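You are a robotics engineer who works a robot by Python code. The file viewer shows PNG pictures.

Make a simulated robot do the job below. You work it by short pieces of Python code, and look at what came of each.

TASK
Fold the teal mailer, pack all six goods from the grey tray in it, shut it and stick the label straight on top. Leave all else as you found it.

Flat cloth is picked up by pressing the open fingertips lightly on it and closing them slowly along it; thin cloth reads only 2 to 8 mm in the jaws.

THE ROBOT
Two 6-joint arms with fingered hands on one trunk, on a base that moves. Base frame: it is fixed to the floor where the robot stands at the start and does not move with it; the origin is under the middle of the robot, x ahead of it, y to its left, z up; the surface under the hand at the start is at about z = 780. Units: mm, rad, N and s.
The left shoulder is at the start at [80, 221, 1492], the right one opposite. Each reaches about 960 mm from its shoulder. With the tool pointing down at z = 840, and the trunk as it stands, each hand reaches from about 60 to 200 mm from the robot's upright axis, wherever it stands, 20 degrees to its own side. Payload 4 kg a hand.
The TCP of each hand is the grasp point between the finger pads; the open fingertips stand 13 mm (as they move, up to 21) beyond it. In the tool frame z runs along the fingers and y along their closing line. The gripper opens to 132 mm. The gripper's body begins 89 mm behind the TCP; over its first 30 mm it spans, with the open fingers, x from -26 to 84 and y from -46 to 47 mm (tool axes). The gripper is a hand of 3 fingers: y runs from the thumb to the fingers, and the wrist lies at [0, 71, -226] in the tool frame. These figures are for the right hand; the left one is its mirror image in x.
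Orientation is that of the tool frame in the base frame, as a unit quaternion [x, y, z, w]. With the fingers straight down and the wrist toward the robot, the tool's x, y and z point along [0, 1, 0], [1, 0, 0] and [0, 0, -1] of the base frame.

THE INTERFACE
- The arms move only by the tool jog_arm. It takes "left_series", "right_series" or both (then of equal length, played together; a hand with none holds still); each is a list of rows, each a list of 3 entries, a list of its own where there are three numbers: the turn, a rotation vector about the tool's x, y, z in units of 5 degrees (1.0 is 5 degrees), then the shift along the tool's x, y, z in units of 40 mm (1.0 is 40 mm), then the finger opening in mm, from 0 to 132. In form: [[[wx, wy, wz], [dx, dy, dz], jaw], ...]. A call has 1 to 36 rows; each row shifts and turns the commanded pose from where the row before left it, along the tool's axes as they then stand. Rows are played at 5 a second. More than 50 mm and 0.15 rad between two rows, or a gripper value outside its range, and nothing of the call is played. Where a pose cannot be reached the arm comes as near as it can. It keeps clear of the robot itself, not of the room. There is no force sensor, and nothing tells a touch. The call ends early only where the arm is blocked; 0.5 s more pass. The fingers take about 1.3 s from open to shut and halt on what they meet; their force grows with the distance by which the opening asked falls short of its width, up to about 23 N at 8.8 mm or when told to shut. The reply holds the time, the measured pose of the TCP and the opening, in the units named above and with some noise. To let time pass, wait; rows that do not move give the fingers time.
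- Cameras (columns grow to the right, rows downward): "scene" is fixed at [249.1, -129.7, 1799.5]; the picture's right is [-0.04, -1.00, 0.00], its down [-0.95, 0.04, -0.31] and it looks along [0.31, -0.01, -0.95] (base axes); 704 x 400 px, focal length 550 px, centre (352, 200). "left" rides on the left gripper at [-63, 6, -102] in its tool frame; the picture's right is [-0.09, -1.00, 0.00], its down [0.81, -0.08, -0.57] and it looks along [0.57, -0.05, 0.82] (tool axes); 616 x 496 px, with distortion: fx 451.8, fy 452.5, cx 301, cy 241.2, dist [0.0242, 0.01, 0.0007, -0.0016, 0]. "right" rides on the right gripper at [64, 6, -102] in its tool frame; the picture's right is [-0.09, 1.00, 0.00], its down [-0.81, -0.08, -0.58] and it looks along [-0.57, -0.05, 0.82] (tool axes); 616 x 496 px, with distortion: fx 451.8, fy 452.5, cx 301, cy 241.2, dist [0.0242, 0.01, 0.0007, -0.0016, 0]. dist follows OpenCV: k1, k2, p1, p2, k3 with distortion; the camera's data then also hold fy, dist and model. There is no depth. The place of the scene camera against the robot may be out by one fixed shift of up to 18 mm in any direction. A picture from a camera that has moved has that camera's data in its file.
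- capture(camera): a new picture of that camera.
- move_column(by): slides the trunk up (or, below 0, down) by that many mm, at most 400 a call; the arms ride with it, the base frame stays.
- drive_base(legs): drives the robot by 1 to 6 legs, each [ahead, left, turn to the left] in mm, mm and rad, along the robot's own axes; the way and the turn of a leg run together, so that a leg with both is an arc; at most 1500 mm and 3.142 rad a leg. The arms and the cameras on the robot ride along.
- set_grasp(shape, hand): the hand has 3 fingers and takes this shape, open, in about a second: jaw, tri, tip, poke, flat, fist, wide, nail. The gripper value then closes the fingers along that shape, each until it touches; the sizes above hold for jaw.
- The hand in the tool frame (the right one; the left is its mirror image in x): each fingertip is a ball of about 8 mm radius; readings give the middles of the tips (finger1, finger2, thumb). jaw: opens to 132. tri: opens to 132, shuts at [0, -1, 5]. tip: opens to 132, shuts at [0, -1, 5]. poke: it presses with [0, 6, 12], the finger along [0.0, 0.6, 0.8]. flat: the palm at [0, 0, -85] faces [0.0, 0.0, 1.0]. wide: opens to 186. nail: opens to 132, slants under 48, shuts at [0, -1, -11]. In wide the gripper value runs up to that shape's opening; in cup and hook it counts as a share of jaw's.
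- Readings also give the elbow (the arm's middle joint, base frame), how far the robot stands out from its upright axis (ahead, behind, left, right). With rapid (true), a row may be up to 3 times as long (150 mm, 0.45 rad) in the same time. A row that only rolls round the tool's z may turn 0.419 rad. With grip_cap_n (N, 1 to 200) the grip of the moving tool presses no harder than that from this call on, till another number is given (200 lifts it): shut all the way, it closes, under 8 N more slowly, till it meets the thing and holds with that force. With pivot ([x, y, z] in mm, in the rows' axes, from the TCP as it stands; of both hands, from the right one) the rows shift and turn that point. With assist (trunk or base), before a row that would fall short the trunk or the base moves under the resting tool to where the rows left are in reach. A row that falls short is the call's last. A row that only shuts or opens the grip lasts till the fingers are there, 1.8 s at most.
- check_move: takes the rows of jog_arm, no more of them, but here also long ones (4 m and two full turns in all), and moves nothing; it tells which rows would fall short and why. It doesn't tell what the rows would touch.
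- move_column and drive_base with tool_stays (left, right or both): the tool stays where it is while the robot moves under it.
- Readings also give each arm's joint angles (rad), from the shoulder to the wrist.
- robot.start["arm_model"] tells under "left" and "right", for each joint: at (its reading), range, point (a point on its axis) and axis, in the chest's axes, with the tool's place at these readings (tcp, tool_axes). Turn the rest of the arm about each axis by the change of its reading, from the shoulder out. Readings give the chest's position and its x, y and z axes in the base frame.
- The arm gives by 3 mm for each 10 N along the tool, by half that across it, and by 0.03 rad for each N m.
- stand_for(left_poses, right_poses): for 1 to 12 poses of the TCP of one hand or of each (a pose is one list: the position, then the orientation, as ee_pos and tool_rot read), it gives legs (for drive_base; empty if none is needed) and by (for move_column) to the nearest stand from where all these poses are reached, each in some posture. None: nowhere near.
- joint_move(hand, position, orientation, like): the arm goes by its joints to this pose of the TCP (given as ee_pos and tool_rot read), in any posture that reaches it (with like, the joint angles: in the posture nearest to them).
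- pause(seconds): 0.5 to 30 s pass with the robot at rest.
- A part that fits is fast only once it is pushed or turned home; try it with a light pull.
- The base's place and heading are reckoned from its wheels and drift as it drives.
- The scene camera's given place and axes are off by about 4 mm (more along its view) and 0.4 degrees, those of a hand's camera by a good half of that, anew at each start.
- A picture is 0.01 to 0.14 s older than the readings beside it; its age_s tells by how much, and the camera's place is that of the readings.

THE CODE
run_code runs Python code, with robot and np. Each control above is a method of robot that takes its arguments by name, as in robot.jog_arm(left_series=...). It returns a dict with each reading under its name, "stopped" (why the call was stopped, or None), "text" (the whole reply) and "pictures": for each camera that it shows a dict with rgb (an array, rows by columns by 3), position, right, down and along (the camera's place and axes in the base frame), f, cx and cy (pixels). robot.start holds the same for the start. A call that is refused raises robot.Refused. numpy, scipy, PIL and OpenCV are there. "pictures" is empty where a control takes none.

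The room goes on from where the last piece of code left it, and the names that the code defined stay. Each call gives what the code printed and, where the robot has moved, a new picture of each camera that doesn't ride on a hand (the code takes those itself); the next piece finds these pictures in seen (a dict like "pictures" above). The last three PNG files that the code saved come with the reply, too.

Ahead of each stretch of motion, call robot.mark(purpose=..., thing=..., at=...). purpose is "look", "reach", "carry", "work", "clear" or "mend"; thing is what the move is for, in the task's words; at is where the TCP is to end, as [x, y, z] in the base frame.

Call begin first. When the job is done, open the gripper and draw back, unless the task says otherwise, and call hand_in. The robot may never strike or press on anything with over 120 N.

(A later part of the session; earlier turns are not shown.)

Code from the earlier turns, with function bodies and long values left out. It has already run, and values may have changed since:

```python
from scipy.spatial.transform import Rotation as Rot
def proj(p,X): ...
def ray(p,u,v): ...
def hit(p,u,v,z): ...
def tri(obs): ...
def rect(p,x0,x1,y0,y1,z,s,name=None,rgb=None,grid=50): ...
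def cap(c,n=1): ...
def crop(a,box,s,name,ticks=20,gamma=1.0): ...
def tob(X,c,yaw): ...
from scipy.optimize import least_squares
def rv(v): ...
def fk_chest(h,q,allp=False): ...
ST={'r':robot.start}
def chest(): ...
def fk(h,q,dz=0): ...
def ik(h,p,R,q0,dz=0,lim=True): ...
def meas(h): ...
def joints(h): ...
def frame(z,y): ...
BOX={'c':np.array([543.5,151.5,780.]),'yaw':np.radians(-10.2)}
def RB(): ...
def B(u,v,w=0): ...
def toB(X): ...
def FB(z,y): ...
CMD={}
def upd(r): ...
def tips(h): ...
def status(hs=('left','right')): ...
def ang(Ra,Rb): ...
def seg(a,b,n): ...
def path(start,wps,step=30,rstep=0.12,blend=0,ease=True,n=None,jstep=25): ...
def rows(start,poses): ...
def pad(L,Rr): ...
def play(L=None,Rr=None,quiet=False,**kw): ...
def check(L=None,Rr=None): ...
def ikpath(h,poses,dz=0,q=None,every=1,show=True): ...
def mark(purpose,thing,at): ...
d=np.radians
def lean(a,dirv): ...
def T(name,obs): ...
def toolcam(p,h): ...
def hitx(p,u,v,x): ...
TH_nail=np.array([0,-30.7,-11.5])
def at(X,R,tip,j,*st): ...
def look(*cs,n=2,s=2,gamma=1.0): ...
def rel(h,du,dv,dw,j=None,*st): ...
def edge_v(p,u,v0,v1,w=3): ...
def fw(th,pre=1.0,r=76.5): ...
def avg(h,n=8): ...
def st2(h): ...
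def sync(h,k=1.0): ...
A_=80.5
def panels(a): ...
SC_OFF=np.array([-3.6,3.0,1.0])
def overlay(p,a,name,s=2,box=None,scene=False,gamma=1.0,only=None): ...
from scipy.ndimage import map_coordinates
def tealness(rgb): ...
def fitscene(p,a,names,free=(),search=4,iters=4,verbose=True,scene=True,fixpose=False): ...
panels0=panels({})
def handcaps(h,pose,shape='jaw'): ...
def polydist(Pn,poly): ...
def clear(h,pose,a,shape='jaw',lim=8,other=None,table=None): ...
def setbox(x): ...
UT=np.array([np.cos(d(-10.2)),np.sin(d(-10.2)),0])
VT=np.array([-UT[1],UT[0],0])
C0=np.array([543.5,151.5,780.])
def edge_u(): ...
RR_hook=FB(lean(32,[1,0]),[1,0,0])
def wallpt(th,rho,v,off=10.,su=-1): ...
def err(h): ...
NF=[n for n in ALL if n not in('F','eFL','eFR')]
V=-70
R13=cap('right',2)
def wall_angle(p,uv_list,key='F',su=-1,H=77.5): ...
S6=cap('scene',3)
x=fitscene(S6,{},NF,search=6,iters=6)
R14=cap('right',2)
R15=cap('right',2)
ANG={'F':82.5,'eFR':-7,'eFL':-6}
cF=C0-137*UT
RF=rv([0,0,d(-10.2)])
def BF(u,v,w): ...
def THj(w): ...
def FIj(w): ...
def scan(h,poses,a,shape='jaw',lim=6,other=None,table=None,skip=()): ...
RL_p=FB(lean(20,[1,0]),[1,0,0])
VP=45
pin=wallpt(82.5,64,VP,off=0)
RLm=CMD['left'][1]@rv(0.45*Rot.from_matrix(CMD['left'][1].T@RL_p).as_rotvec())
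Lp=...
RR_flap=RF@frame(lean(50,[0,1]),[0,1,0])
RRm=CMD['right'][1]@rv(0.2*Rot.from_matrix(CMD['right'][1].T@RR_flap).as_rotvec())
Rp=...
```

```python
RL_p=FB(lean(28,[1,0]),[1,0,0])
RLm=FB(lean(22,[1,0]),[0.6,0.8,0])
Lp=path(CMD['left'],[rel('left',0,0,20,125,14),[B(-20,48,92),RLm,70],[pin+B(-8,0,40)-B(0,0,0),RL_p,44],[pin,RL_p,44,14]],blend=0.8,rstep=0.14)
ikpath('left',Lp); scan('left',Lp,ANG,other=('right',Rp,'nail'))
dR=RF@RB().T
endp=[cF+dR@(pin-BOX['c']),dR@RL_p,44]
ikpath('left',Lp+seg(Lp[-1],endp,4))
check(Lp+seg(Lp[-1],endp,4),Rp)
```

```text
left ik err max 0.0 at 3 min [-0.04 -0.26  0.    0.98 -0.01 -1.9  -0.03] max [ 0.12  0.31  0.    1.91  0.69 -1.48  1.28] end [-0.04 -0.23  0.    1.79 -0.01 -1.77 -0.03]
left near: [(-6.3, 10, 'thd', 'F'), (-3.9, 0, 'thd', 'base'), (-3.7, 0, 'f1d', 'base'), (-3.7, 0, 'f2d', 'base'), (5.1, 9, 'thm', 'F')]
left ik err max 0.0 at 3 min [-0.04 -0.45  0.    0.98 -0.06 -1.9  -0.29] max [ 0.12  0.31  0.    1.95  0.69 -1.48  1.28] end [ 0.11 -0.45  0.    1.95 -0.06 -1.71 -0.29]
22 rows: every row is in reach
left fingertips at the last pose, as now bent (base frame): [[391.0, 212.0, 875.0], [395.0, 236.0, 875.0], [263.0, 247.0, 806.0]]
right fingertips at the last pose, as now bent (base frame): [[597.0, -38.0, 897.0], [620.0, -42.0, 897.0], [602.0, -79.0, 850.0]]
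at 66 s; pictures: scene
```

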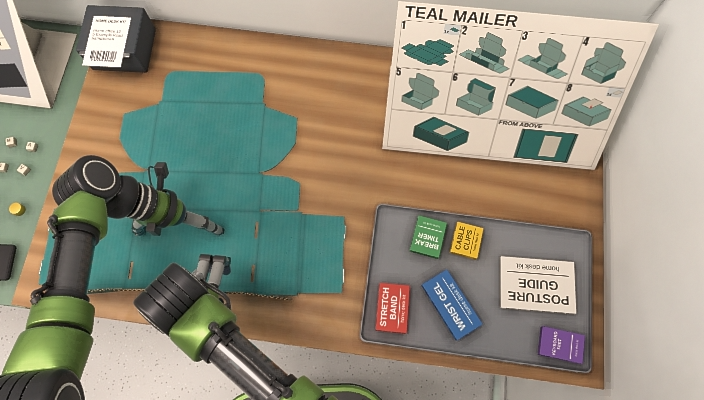

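```python
TIPM=np.array([0,-0.5,4.8])
pin=wallpt(82.5,62,VP,off=0)-RL_p@TIPM
Lp=path(CMD['left'],[rel('left',0,0,20,125,14),[B(-15,48,105),RLm,60],[pin+B(-6,0,52)-B(0,0,0),RL_p,44],[pin,RL_p,44,14]],blend=0.6,rstep=0.14)
Rp=path(CMD['right'],[rel('right',-5,-10,42,44,20),[B(-20,-190,130),RRm,60,38],at(BF(235,-215,50),RR_flap,THj(132),132,38)],blend=0.8,rstep=0.14,n=len(Lp))
ikpath('left',Lp); scan('left',Lp,ANG,other=('right',Rp,'nail')); scan('right',Rp,ANG,'nail')
r=robot.check_move(left_series=rows(CMD['left'],Lp),right_series=rows(CMD['right'],Rp)); print(r['text'])
if 'every row is in reach' in r['text']:
    mark('reach','teal mailer: front wall and lid flap',pin)
    play(Lp,Rp)
    upd(robot.set_grasp(shape='jaw',hand='right'))
    L16,R16=look('left','right'); overlay(L16,ANG,'a.png')
```

```text
left ik err max 0.0 at 8 min [-0.04 -0.26  0.    0.98 -0.01 -1.94 -0.03] max [ 0.12  0.31  0.    1.96  0.69 -1.48  1.28] end [-0.04 -0.24  0.    1.8  -0.01 -1.78 -0.03]
left near: [(-3.5, 0, 'thd', 'base'), (-3.3, 0, 'f1d', 'base'), (-3.3, 0, 'f2d', 'base')]
right near: []
every row is in reach
left fingertips at the last pose, as now bent (base frame): [[473.0, 191.0, 878.0], [475.0, 215.0, 878.0], [343.0, 211.0, 808.0]]
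right fingertips at the last pose, as now bent (base frame): [[600.0, -21.0, 921.0], [623.0, -26.0, 921.0], [605.0, -62.0, 874.0]]
left B [-92.62  43.77  67.5 ] err(B) [-2.22 -1.23  0.26] rot err [-0.09 -0.25 -0.03] w 44.7 jaw q [-0.04 -0.26  0.    1.83 -0.01 -1.77 -0.03]
   tipsB [[-63.7, 32.2, 77.4], [-64.0, 55.6, 78.1], [-118.0, 43.1, 49.1]]
right B [ 125.65 -182.33  110.8 ] err(B) [-0.41 -1.43  0.45] rot err [ 0.14 -0.28  0.19] w 132.0 nail q [-0.12  0.37  0.    1.12  0.17 -1.44 -1.29]
   tipsB [[119.0, -129.1, 162.8], [143.2, -132.3, 164.3], [120.9, -227.0, 50.7]]
t 70.5 stopped None chest z 1491.6
at 71 s; pictures: scene, b.png, a.png
```

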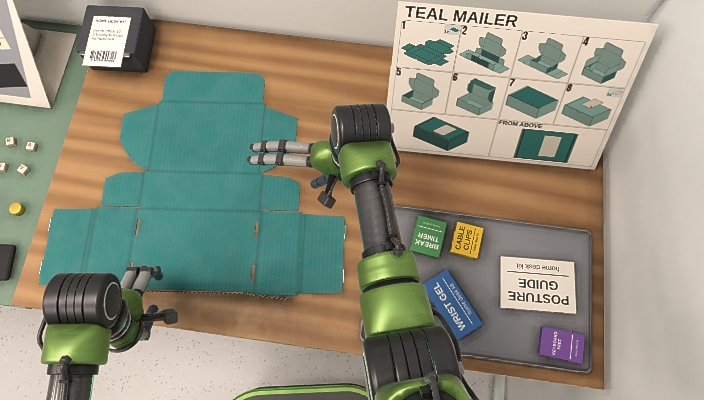

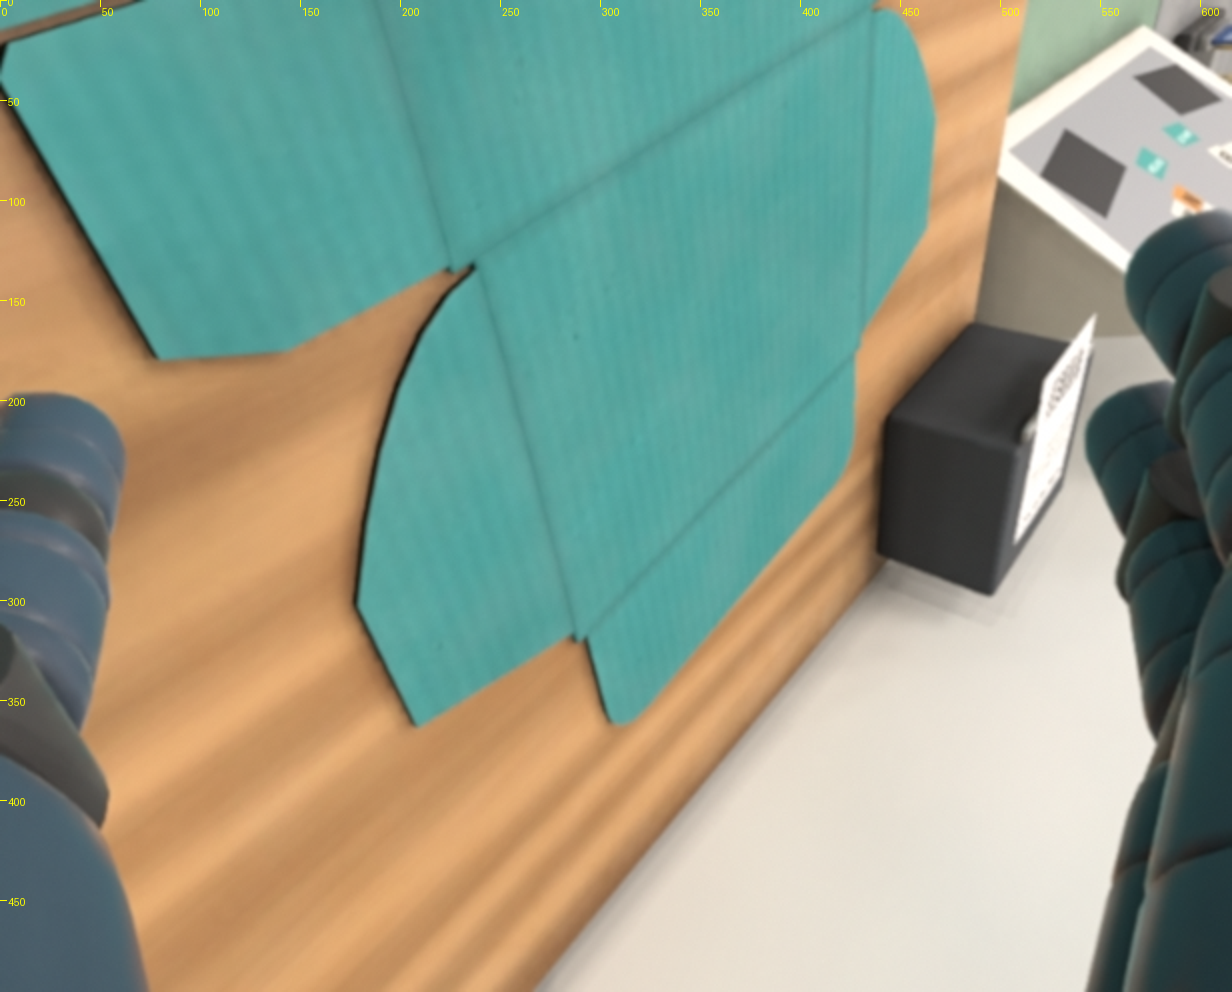

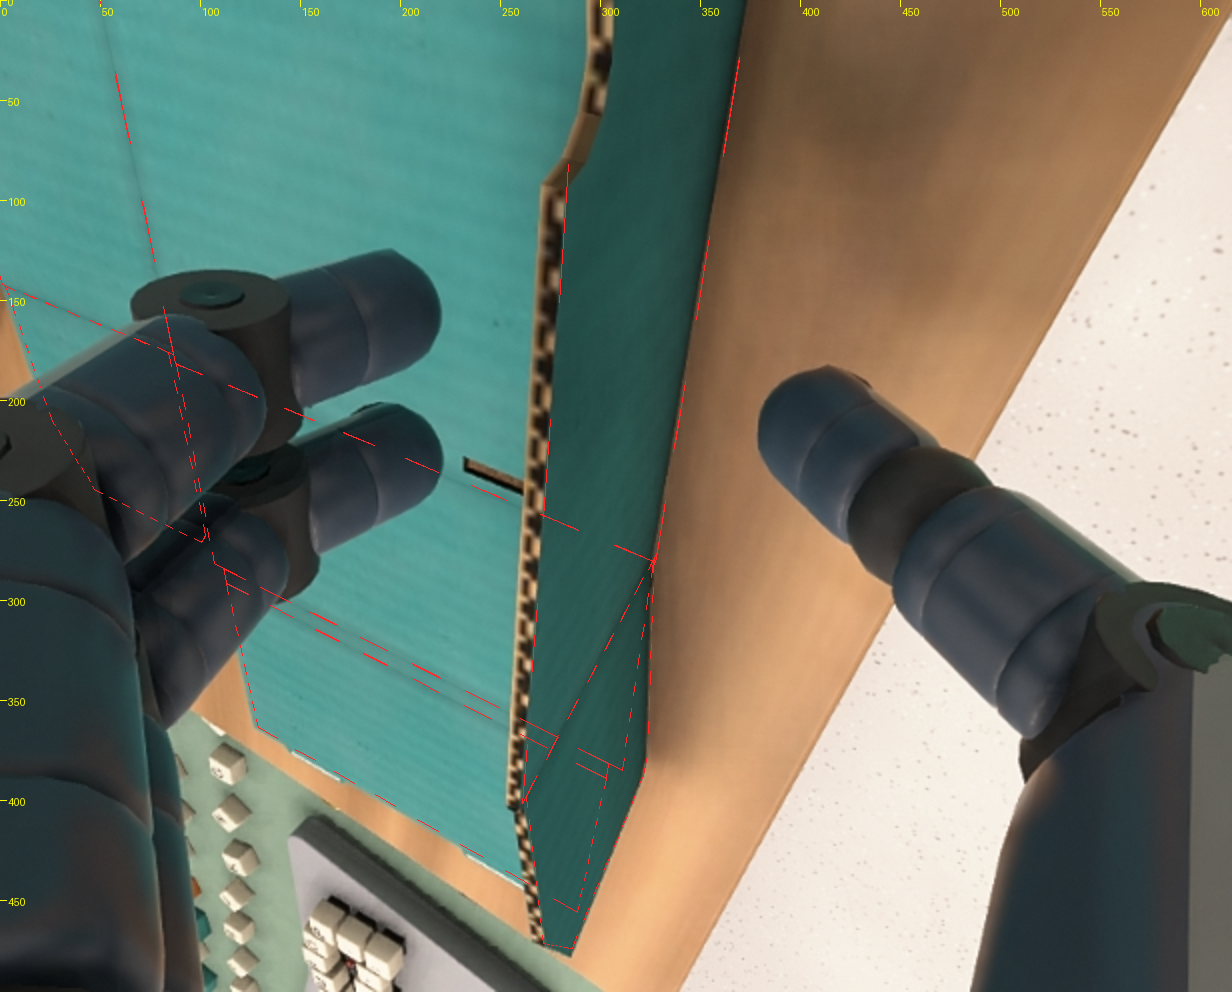

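```python
mark('reach','teal mailer: pinch the front wall',CMD['left'][0])
play([rel('left',1.5,0,-4,30),rel('left',1.5,0,-4,0)],grip_cap_n=12)
c=CMD['left']; dR=RF@RB().T
endp=[cF+dR@(c[0]-BOX['c'])-3*UT,dR@c[1],0,14]
Lp=path(c,[endp]); ikpath('left',Lp)
mark('carry','teal mailer: draw it over the table edge',endp[0])
play(Lp)
BOX['c']=cF.copy(); BOX['yaw']=d(-10.2)
S7=cap('scene',3); x=fitscene(S7,{},NF,search=8,iters=6); setbox(x); print(edge_u()); status()
L17=cap('left',2); overlay(L17,ANG,'a.png'); R17=cap('right',2); overlay(R17,ANG,'b.png')
```

```text
left B [-91.39  44.86  64.3 ] err(B) [-2.49 -0.14  1.06] rot err [ 0.03 -0.25  0.17] w 0.7 jaw q [-0.04 -0.26  0.    1.81 -0.01 -1.76 -0.02]
   tipsB [[-83.4, 32.6, 62.9], [-83.3, 57.1, 63.2], [-97.8, 45.3, 56.3]]
t 73.8 stopped None chest z 1491.6
left ik err max 0.0 at 5 min [-0.03 -0.46  0.    1.81 -0.06 -1.76 -0.29] max [ 0.11 -0.26  0.    1.95 -0.01 -1.7  -0.05] end [ 0.11 -0.46  0.    1.95 -0.06 -1.7  -0.29]
left B [-178.58   68.05   63.  ] err(B) [-3.24 -0.75 -0.24] rot err [-0.22 -0.09  0.36] w 0.8 jaw q [ 0.12 -0.48  0.    1.97 -0.06 -1.69 -0.29]
   tipsB [[-171.2, 55.3, 61.9], [-169.3, 79.4, 61.8], [-184.9, 69.2, 55.0]]
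t 75.9 stopped None chest z 1492.7
fit [411.81 179.34  -7.45] n 218 rms 0.54
-56.350514101061776
left B [-95.4   43.86  63.  ] err(B) [-3.19 -0.95 -0.24] rot err [-0.22 -0.1   0.36] w 0.8 jaw q [ 0.12 -0.48  0.    1.97 -0.06 -1.69 -0.29]
   tipsB [[-87.2, 31.6, 61.9], [-86.8, 55.7, 61.8], [-101.8, 44.6, 55.0]]
right B [ 223.48 -187.33  110.6 ] err(B) [-0.52 -1.48  0.25] rot err [ 0.   -0.27  0.2 ] w 132.0 jaw q [-0.12  0.37  0.    1.12  0.17 -1.44 -1.29]
   tipsB [[213.6, -134.5, 162.4], [237.9, -136.2, 164.0], [221.5, -232.4, 50.6]]
t 75.9 stopped None chest z 1492.7
at 76 s; pictures: scene, a.png, b.png
```

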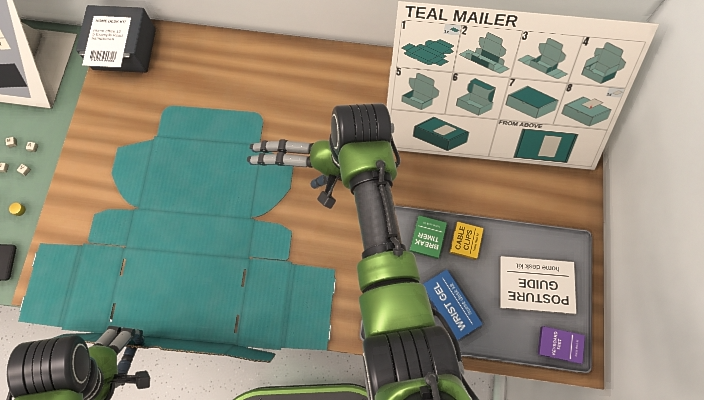

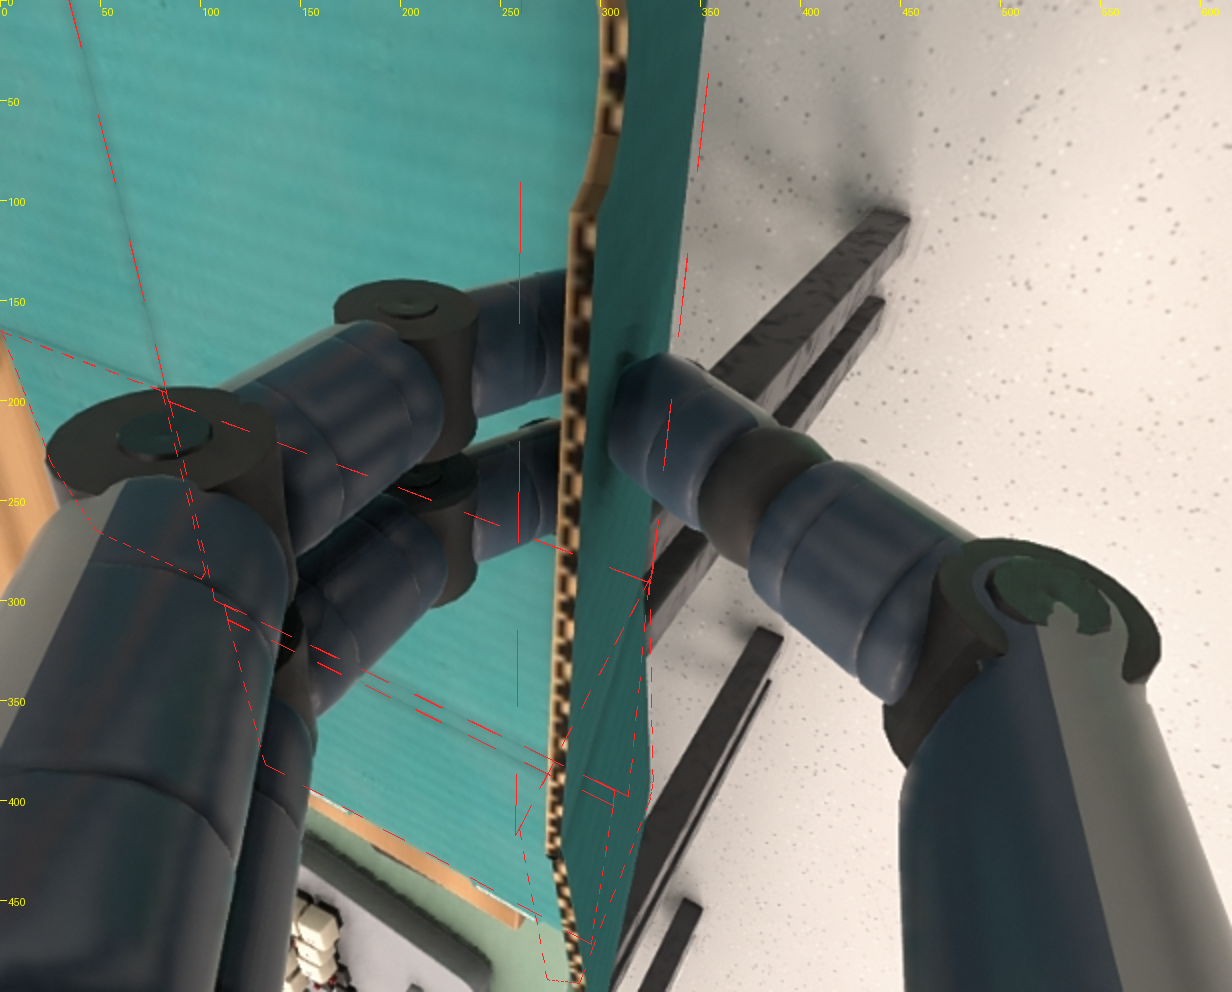

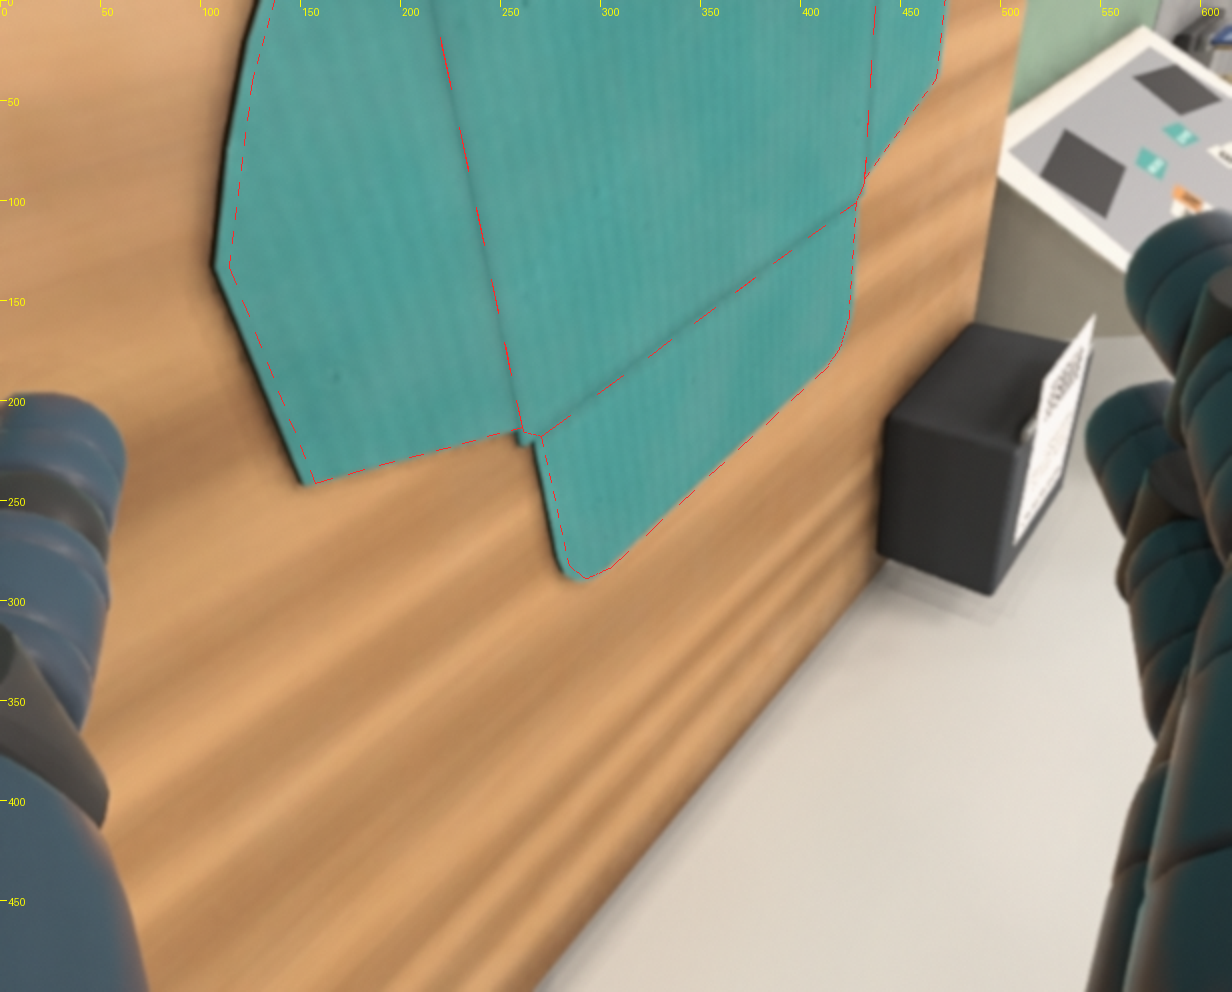

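```python
t1=toolcam(L17,'left')
print('closed: f dip',hitx(t1,204,153,-22),'f pip',hitx(t1,82,217,-23),'th pip',hitx(t1,524,296,-11),'th dip',hitx(t1,386,250,0))
def about(pose,pt,w):
    R=rv(w); return [pt+R@(pose[0]-pt),R@pose[1],pose[2]]
c=CMD['left']
p1=about(c,B(-40,45,0),np.array([0,0,d(-4)]))
EP=C0-191*UT
def tilted(t): q=about(p1,EP,-VT*d(t)); q[1]=p1[1]; return q
Lp=seg(c,p1,3)+[tilted(t) for t in (2,5,9,13,16,17)]
ikpath('left',Lp)
mark('work','teal mailer: tip it so the lid lifts',Lp[-1][0])
play(Lp)
S8=cap('scene',3); R18=cap('right',2); L18=cap('left',2)
crop(R18,(0,0,616,496),2,'a.png',50); crop(L18,(0,0,616,496),2,'b.png',50)
```

```text
closed: f dip [-22.    23.8  -11.11] f pip [-23.    37.97 -41.24] th pip [-11.   -41.08 -38.89] th dip [  0.   -21.08 -11.55]
left ik err max 0.0 at 5 min [ 0.12 -0.48  0.    1.92 -0.08 -1.69 -0.42] max [ 0.17 -0.45  0.    1.95 -0.07 -1.63 -0.33] end [ 0.17 -0.48  0.    1.92 -0.08 -1.63 -0.42]
left B [-113.02   49.82   50.7 ] err(B) [-4.11  0.57  1.32] rot err [0.03 0.05 0.31] w 0.8 jaw q [ 0.17 -0.5   0.    1.95 -0.08 -1.63 -0.41]
   tipsB [[-105.7, 37.0, 49.5], [-106.1, 61.2, 49.5], [-119.4, 51.0, 42.8]]
t 78.1 stopped None chest z 1492.8
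at 78 s; pictures: scene, a.png, b.png
```

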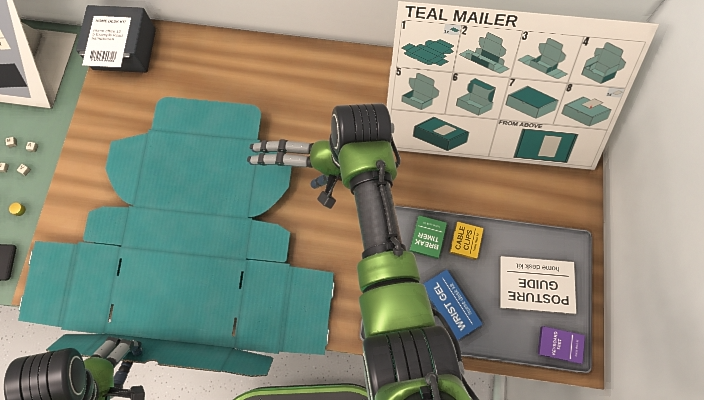

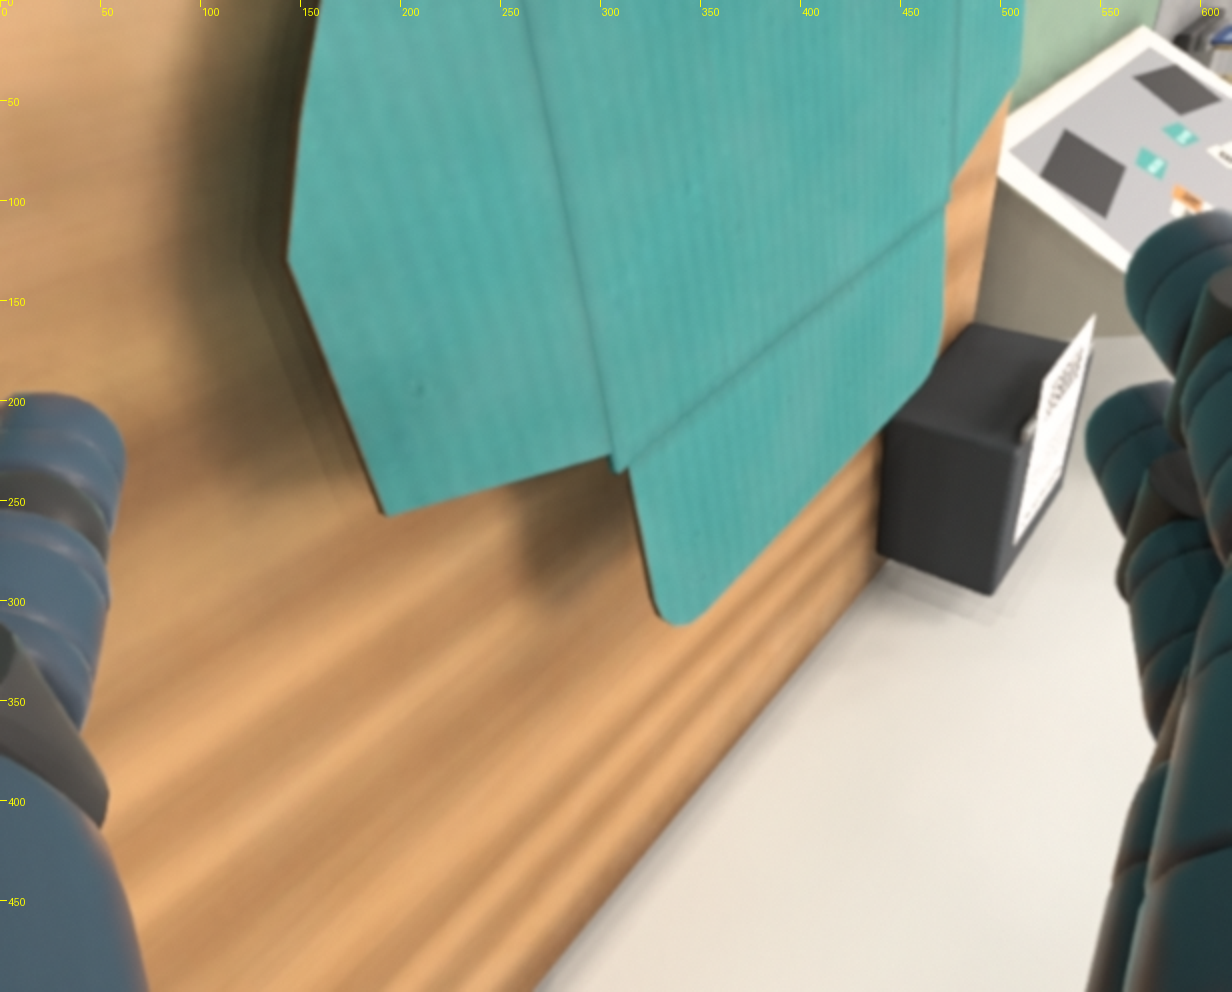

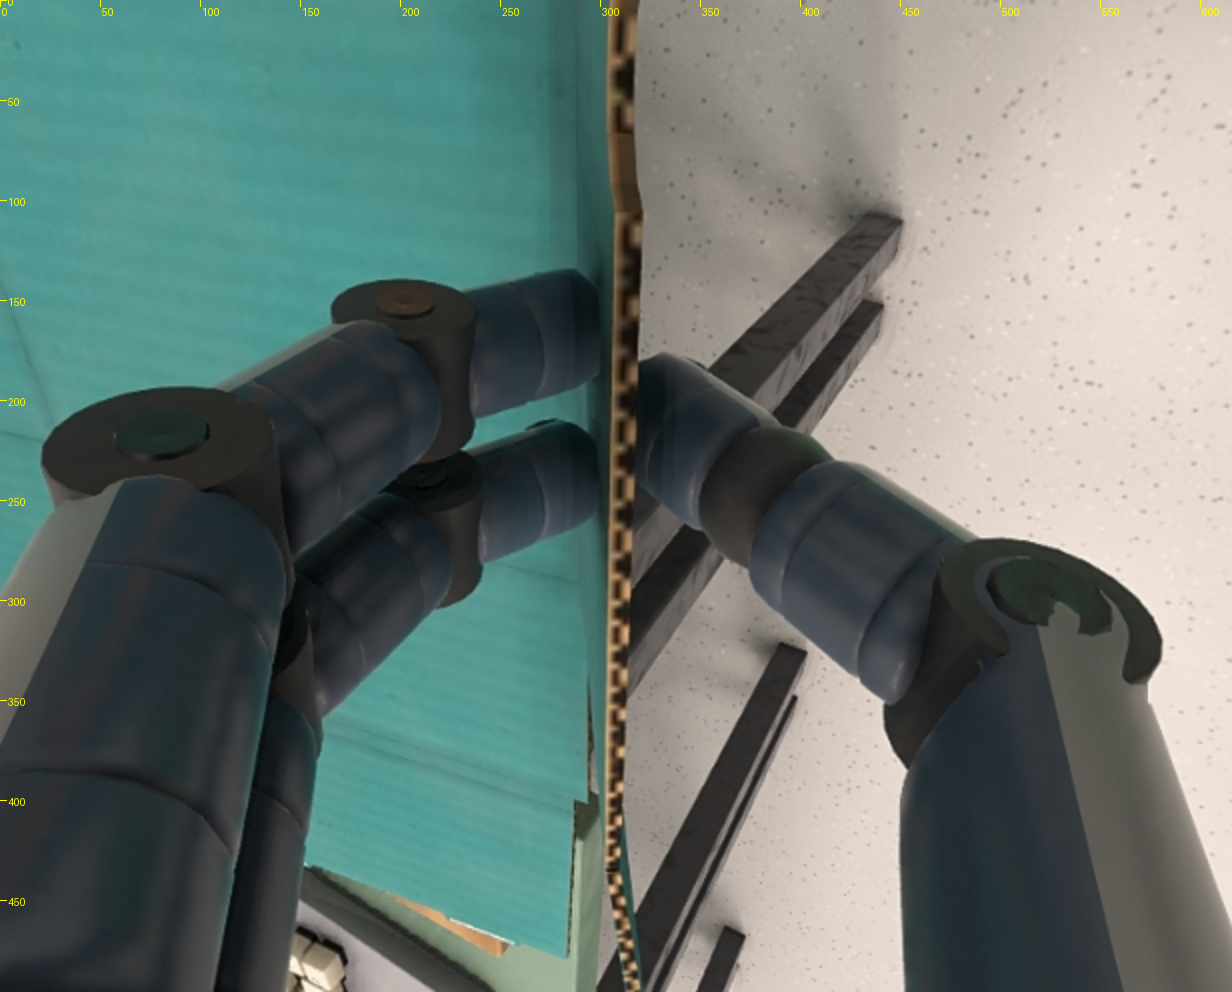

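```python
def flatpt(a,name,uv):
    """place in box axes of the point uv (flat blank coordinates) of a panel"""
    P0_=panels0[name]; Pn=panels(a)[name]
    M=np.linalg.lstsq(np.c_[P0_[:,:2],np.ones(len(P0_))],Pn,rcond=None)[0]
    return np.r_[uv,1]@M
def fitall(a,free,auto=(),manual=(),search=5,iters=5,pw=0.02,aw=0.01,mw=1.0):
    """auto: (picture,is_scene,names); manual: (picture,is_scene,panel,flat uv,pixel)"""
    a=dict(a); x=np.r_[BOX['c'][:2]-[0,0.6],np.degrees(BOX['yaw']),[a.get(k,0.) for k in free]]; x00=x.copy()
    def mk(x):
        aa=dict(a); aa.update(zip(free,x[3:])); R=rv([0,0,d(x[2])]); c=np.r_[x[0],x[1],780.]
        if 'tilt' in aa: aa['edge']=-191-(c-C0)@UT
        return aa,R,c
    def pts(x,p,sc,names):
        aa,R,c=mk(x); PP=panels(aa); o=[];tn=[]
        for n in names:
            poly=PP[n]@R.T+c+(SC_OFF if sc else [0,0.6,0])
            for i in range(len(poly)):
                j=(i+1)%len(poly); A,Bb=poly[i],poly[j]; m=max(1,int(np.linalg.norm(panels0[n][i]-panels0[n][j])/6))
                t=(np.arange(m)+.5)[:,None]/m; o.append(A+(Bb-A)*t); tn.append(np.repeat([(Bb-A)/np.linalg.norm(Bb-A)],m,0))
        o=np.vstack(o); tn=np.vstack(tn); uv=proj(p,o); t2=proj(p,o+tn)-uv; t2/=np.linalg.norm(t2,axis=1)[:,None]+1e-9
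        return uv,np.c_[-t2[:,1],t2[:,0]]
    for it in range(iters):
        TG=[]
        for p,sc,names in auto:
            uv,nr=pts(x,p,sc,names); sr=(search if it<iters-1 else min(search,3))*(1 if sc else 3)
            ss=np.arange(-sr-2,sr+2.01,0.5); Q=uv[:,None,:]+ss[None,:,None]*nr[:,None,:]-0.5
            pr=map_coordinates(tealness(p['rgb']),[Q[...,1],Q[...,0]],order=1,cval=0)
            e0=pr[:,:3].mean(1); e1=pr[:,-3:].mean(1); ok=((e0>0.3)&(e1<-0.12))|((e1>0.3)&(e0<-0.12))
            fr=np.clip((pr-e1[:,None])/(e0-e1+1e-9)[:,None],0,1); TG.append((uv+(ss[0]-0.25+fr.sum(1)*0.5)[:,None]*nr,nr,ok))
        def f(y):
            out=[(((pts(y,p,sc,nm)[0]-t)*nr).sum(1))[ok]*(1 if sc else 0.25) for (p,sc,nm),(t,nr,ok) in zip(auto,TG)]
            aa,R,c=mk(y)
            out+=[(proj(p,R@flatpt(aa,n,uv)+c+(SC_OFF if sc else [0,0.6,0]))-px)*mw*(1 if sc else 0.3) for p,sc,n,uv,px in manual]
            return np.concatenate(out+[pw*(y-x00)[:3],aw*(y-x00)[3:]])
        s=least_squares(f,x,loss='soft_l1',f_scale=0.5,max_nfev=25); x=s.x
        if not auto: break
    aa,R,c=mk(x); n=sum(t[2].sum() for t in TG)
    print('fit',np.round(x[:3],1),{k:round(float(aa[k]),1) for k in free},'n',n,'rms',round(float(np.sqrt(np.mean(s.fun[:max(n,1)]**2))),2),'manual',np.round(s.fun[n:n+2*len(manual)],1))
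    return x,aa
a0=dict(ANG,tilt=9,B=-5,lid=-2,F=70,edge=-56)
man=[(R18,False,'dR',(225,-177.5),(143.5,130)),(R18,False,'dR',(281,-177.5),(193,258)),(R18,False,'dR',(305,-110),(305,227)),(R18,False,'lid',(312.5,103),(472,103))]
x,aT=fitall(a0,['tilt','B','lid','dR','dL'],[(S8,True,NF)],man,search=7,mw=3)
setbox(x); print(edge_u(),flatpt(aT,'dR',(235,-177.5)),flatpt(aT,'base',(80,0)),flatpt(aT,'eBR',(140,-191)))
overlay(S8,aT,'a.png',4,(0,80,360,390),True); overlay(R18,aT,'b.png')
```

```text
fit [408.6 180.5  -8.4] {'tilt': 9.3, 'B': -4.6, 'lid': -0.4, 'dR': -2.1, 'dL': 0.9} n 212 rms 0.53 manual [ 2.   1.1 -0.3 -1.3  0.4 -0.3 -1.   1.8]
-53.020819845194325 [ 232.92 -177.45   33.05] [78.23  0.   23.12] [ 138.02 -191.     28.13]
at 78 s; pictures: a.png, b.png
```

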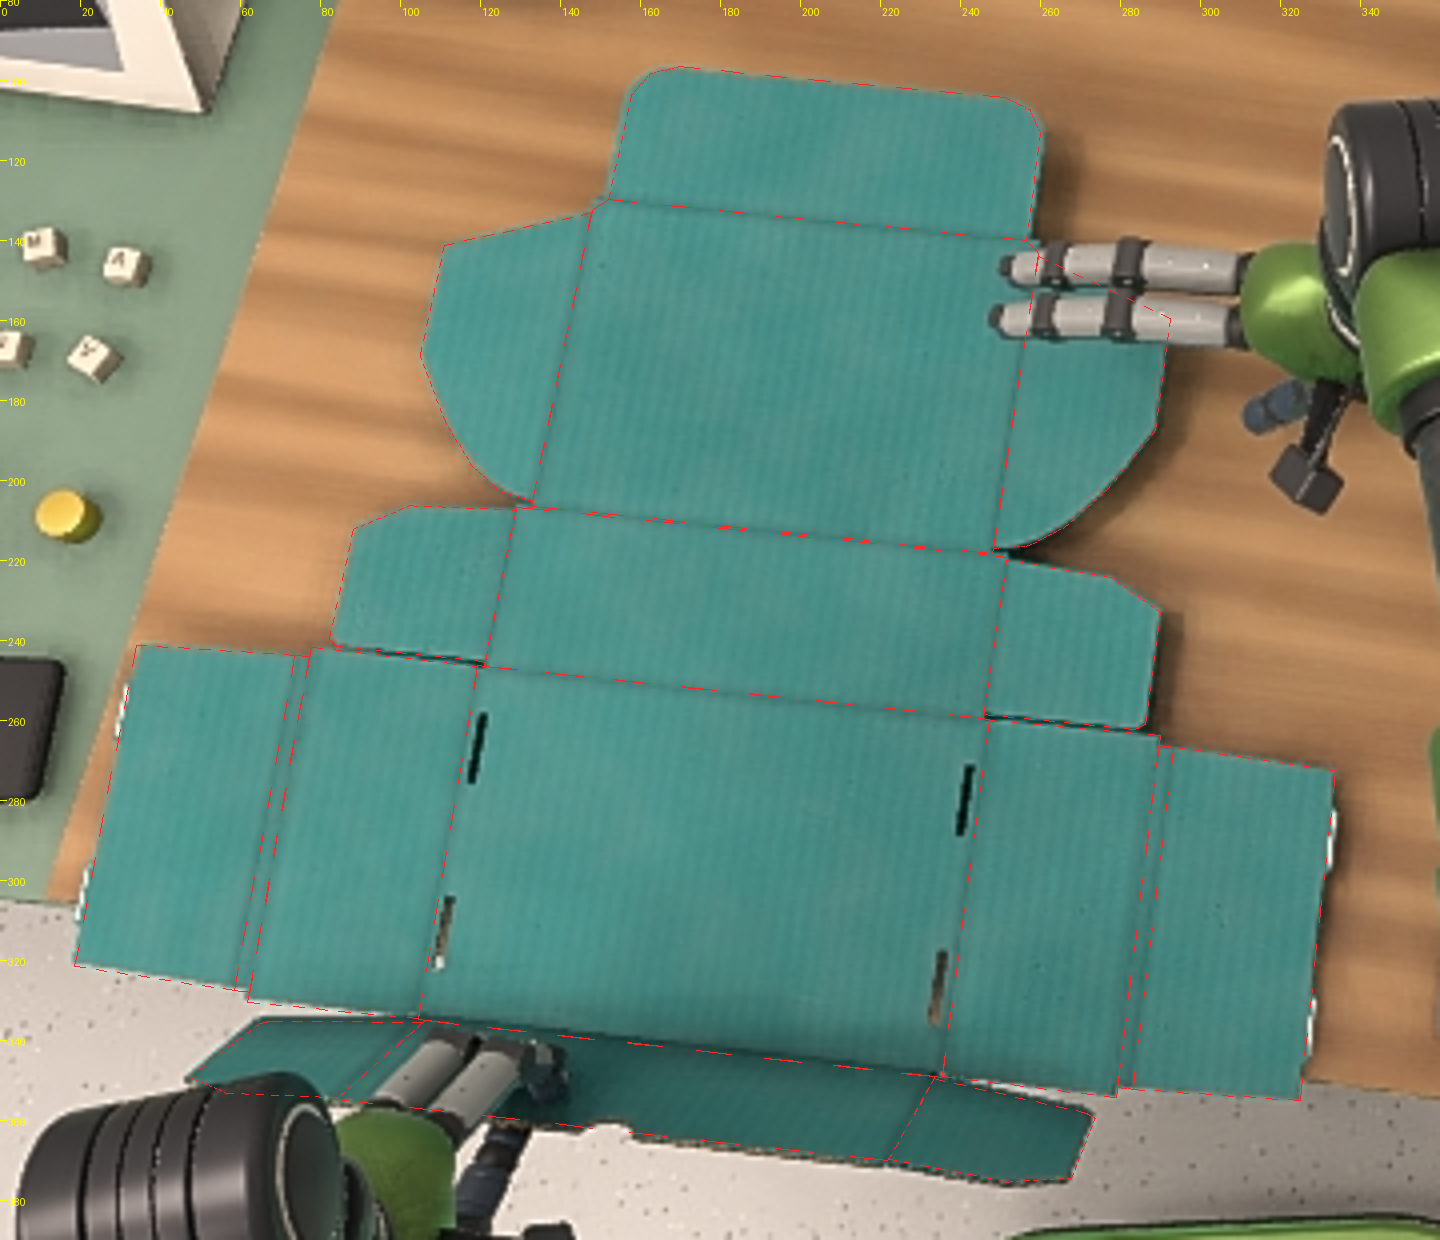

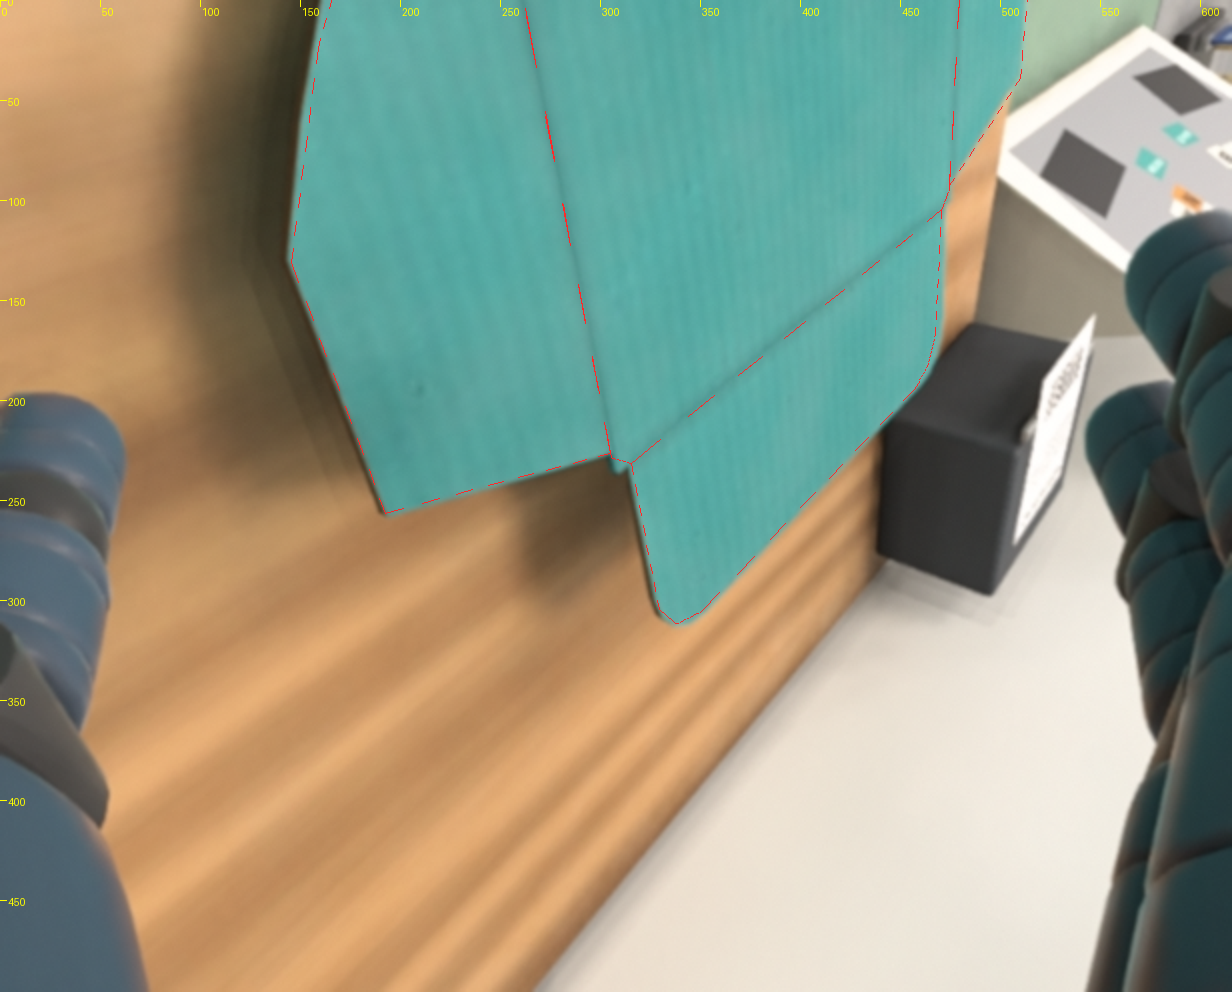

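```python
def hand_side(le,yaw=0,roll=0,sv=1):
    """z toward sv*v, leaning le from straight down, turned by yaw toward -u, fingers on top, rolled toward +u"""
    R=frame(lean(le,[0,sv]),[0,sv,0] if le<90 else [0,0,1])
    R=rv([0,0,d(yaw*sv)])@R@rv([0,0,d(roll*sv)])
    return RB()@R
print(RB().T@hand_side(70,0,20)[:,1],RB().T@hand_side(70,25,0)[:,2])
Rh=hand_side(65)
Rp=path(CMD['right'],[at(B(232,-200,15),Rh,THj(80),80,18),at(B(232,-158,13.5),Rh,THj(80),80,12)],blend=0.6,jstep=14)
ikpath('right',Rp); scan('right',Rp,aT,table=-60)
# holder pose
RL_h2=RB()@rv([0,d(-25),0])@rv([d(1.6),0,0])@frame([0,0,-1],[0,-1,0])
tt=np.array([[12,74,5],[-12,74,5],[0,-75,4.5]])@(RB().T@RL_h2).T; print(tt)
hold2=[B(-12,35,2.3+9-tt[2,2]),RL_h2,132]
Lb=[tilted(t) for t in (14,9,4,0.5)]
Lb+= [[Lb[-1][0]+3*UT,Lb[-1][1],40]]
RLm=RL_p@rv(0.4*Rot.from_matrix(RL_p.T@RL_h2).as_rotvec())
Lc=path(Lb[-1],[[Lb[-1][0]+[-4,0,45],Lb[-1][1],48,16],[B(-45,40,112),RLm,70],[hold2[0]+[0,0,45],RL_h2,132],[hold2[0]+[0,0,4],RL_h2,132,14],[hold2[0]+[0,0,-8],RL_h2,132,6]],blend=0.6,rstep=0.14)
ikpath('left',Lb+Lc); scan('left',Lc,dict(ANG,B=8),other=('right',Rp[-1:]),skip=('base',))
check(Lb+Lc); check(None,Rp)
```

```text
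[0.34 0.32 0.88] [-0.4   0.85 -0.34]
right ik err max 0.0 at 2 min [-0.11  0.39  0.    0.45  0.2  -1.39 -1.62] max [-0.04  0.59  0.    1.05  0.51 -0.99 -1.32] end [-0.11  0.59  0.    0.45  0.51 -0.99 -1.59]
right near: [(2.3, 8, 'thm', 'dR'), (4.5, 8, 'thd', 'table'), (5.0, 7, 'thd', 'dR')]
[[ 13.86 -73.83  -1.33]
 [ -7.89 -73.83 -11.47]
 [  1.02  75.1   -2.18]]
left ik err max 0.0 at 7 min [-0.29 -0.48  0.    1.6  -0.88 -1.81 -1.03] max [ 0.17 -0.33  0.    2.08 -0.08 -1.15 -0.39] end [-0.29 -0.33  0.    1.6  -0.88 -1.15 -0.93]
left near: [(0.1, 19, 'thd', 'sL'), (3.2, 5, 'thd', 'F'), (6.0, 18, 'cam', 'F')]
25 rows: every row is in reach
left fingertips at the last pose, as now bent (base frame): [[390.0, 212.0, 775.0], [411.0, 211.0, 787.0], [402.0, 226.0, 783.0]]
9 rows: every row is in reach
right fingertips at the last pose, as now bent (base frame): [[611.0, 45.0, 905.0], [634.0, 41.0, 905.0], [613.0, -21.0, 771.0]]
at 78 s; pictures: scene
```

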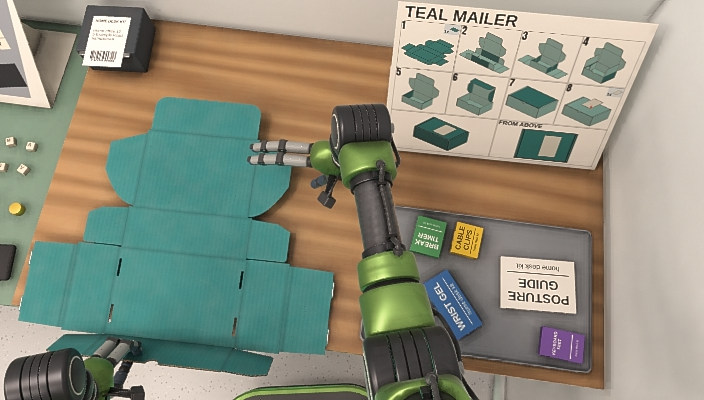

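```python
mark('reach','teal mailer: thumb under the lid flap',Rp[-1][0])
play(None,Rp)
R19=cap('right',2); overlay(R19,aT,'a.png')
```

```text
right B [ 232.67 -142.58   59.1 ] err(B) [ 0.67 -1.21 -0.71] rot err [ 0.02  0.05 -0.01] w 79.4 jaw q [-0.11  0.55  0.    0.53  0.5  -1.03 -1.57]
   tipsB [[220.4, -118.5, 100.6], [244.3, -117.1, 100.8], [232.4, -159.3, 13.0]]
t 80.7 stopped None chest z 1492.8
at 81 s; pictures: scene, a.png
```

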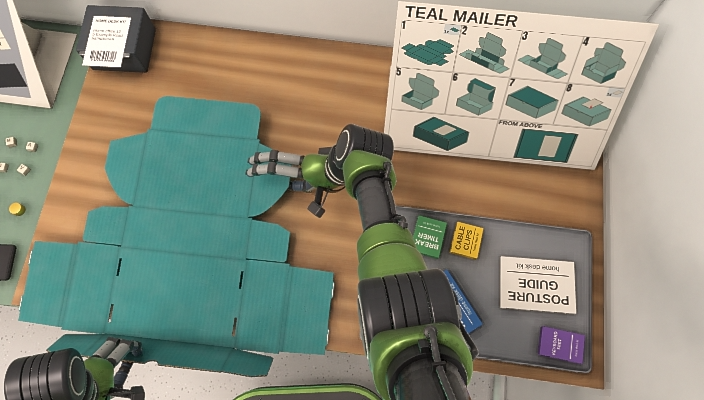

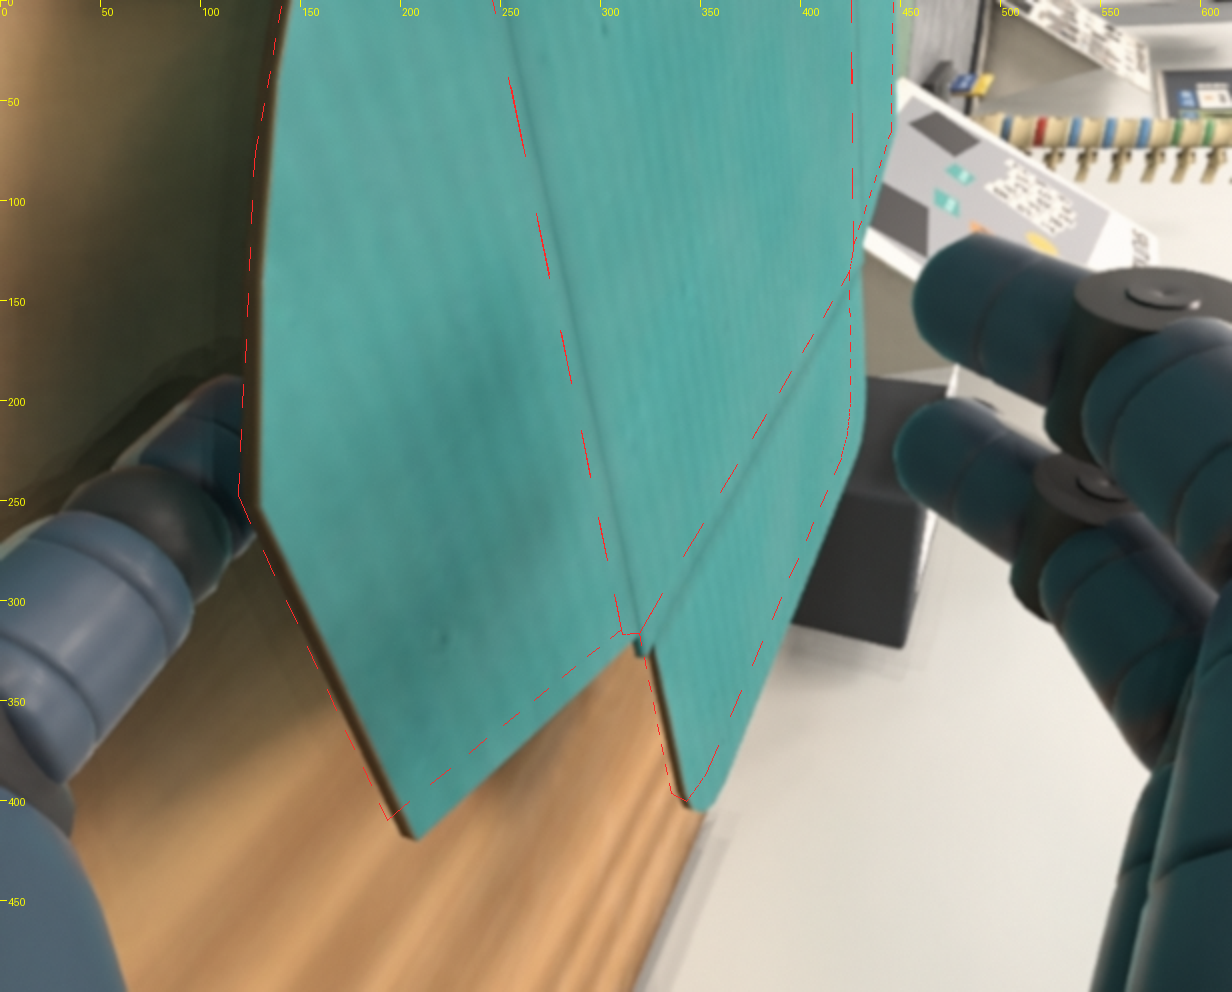

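```python
RL_h2=RB()@rv([0,d(-25),0])@rv([d(-1.7),0,0])@frame([0,0,-1],[0,-1,0])
tt=np.array([[12,74,5],[-12,74,5],[0,-75,4.5]])@(RB().T@RL_h2).T; print(tt)
hold2=[B(-10,27,2.3+9-tt[2,2]),RL_h2,132]
Lb=[tilted(t) for t in (14,9,4,0.5)]
Lb+= [[Lb[-1][0]+3*UT,Lb[-1][1],40]]
RLm=RL_p@rv(0.4*Rot.from_matrix(RL_p.T@RL_h2).as_rotvec())
Lc=path(Lb[-1],[[Lb[-1][0]+[-4,0,52],Lb[-1][1],48,16],[B(-45,40,120),RLm,70],[hold2[0]+[0,0,50],RL_h2,132],[hold2[0]+[0,0,7],RL_h2,132,16]],blend=0.6,rstep=0.14)
scan('left',Lc,dict(ANG,B=8),other=('right',Rp[-1:]),skip=('base',))
mark('clear','teal mailer: set the base down and let go',Lb[-1][0])
play(Lb,grip_cap_n=200)
mark('reach','teal mailer: hold the base',hold2[0])
play(Lc)
S9=cap('scene',3); L19=cap('left',2)
x,aT=fitall(dict(ANG,B=6,lid=2),['B','lid','dR'],[(S9,True,NF)],[],search=7); setbox(x); print(edge_u())
overlay(L19,aT,'a.png'); overlay(S9,aT,'b.png',4,(0,80,360,390),True)
```

```text
[[ 12.06 -74.12   2.53]
 [ -9.69 -74.12  -7.61]
 [  2.84  74.83  -6.09]]
left near: []
left B [-91.03  45.39  63.3 ] err(B) [-3.91 -0.77  0.39] rot err [-0.05  0.12  0.29] w 12.3 jaw q [ 0.14 -0.47  0.    1.96 -0.08 -1.69 -0.39]
   tipsB [[-78.8, 32.9, 65.1], [-77.2, 56.6, 64.1], [-103.2, 46.1, 52.5]]
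t 82.2 stopped None chest z 1492.7
left B [-13.61  25.57  24.7 ] err(B) [-3.61 -1.43  0.31] rot err [ 0.14 -0.25  0.11] w 131.4 jaw q [-0.29 -0.38  0.    1.71 -0.81 -1.15 -1.  ]
   tipsB [[-23.1, -49.0, 17.5], [-2.1, -49.1, 27.0], [-11.4, 100.6, 19.4]]
t 86.7 stopped None chest z 1491.3
fit [417.8 179.4  -8.6] {'B': 8.4, 'lid': -5.7, 'dR': -0.0} n 212 rms 0.84 manual []
-62.2474696486108
at 87 s; pictures: scene, a.png, b.png
```

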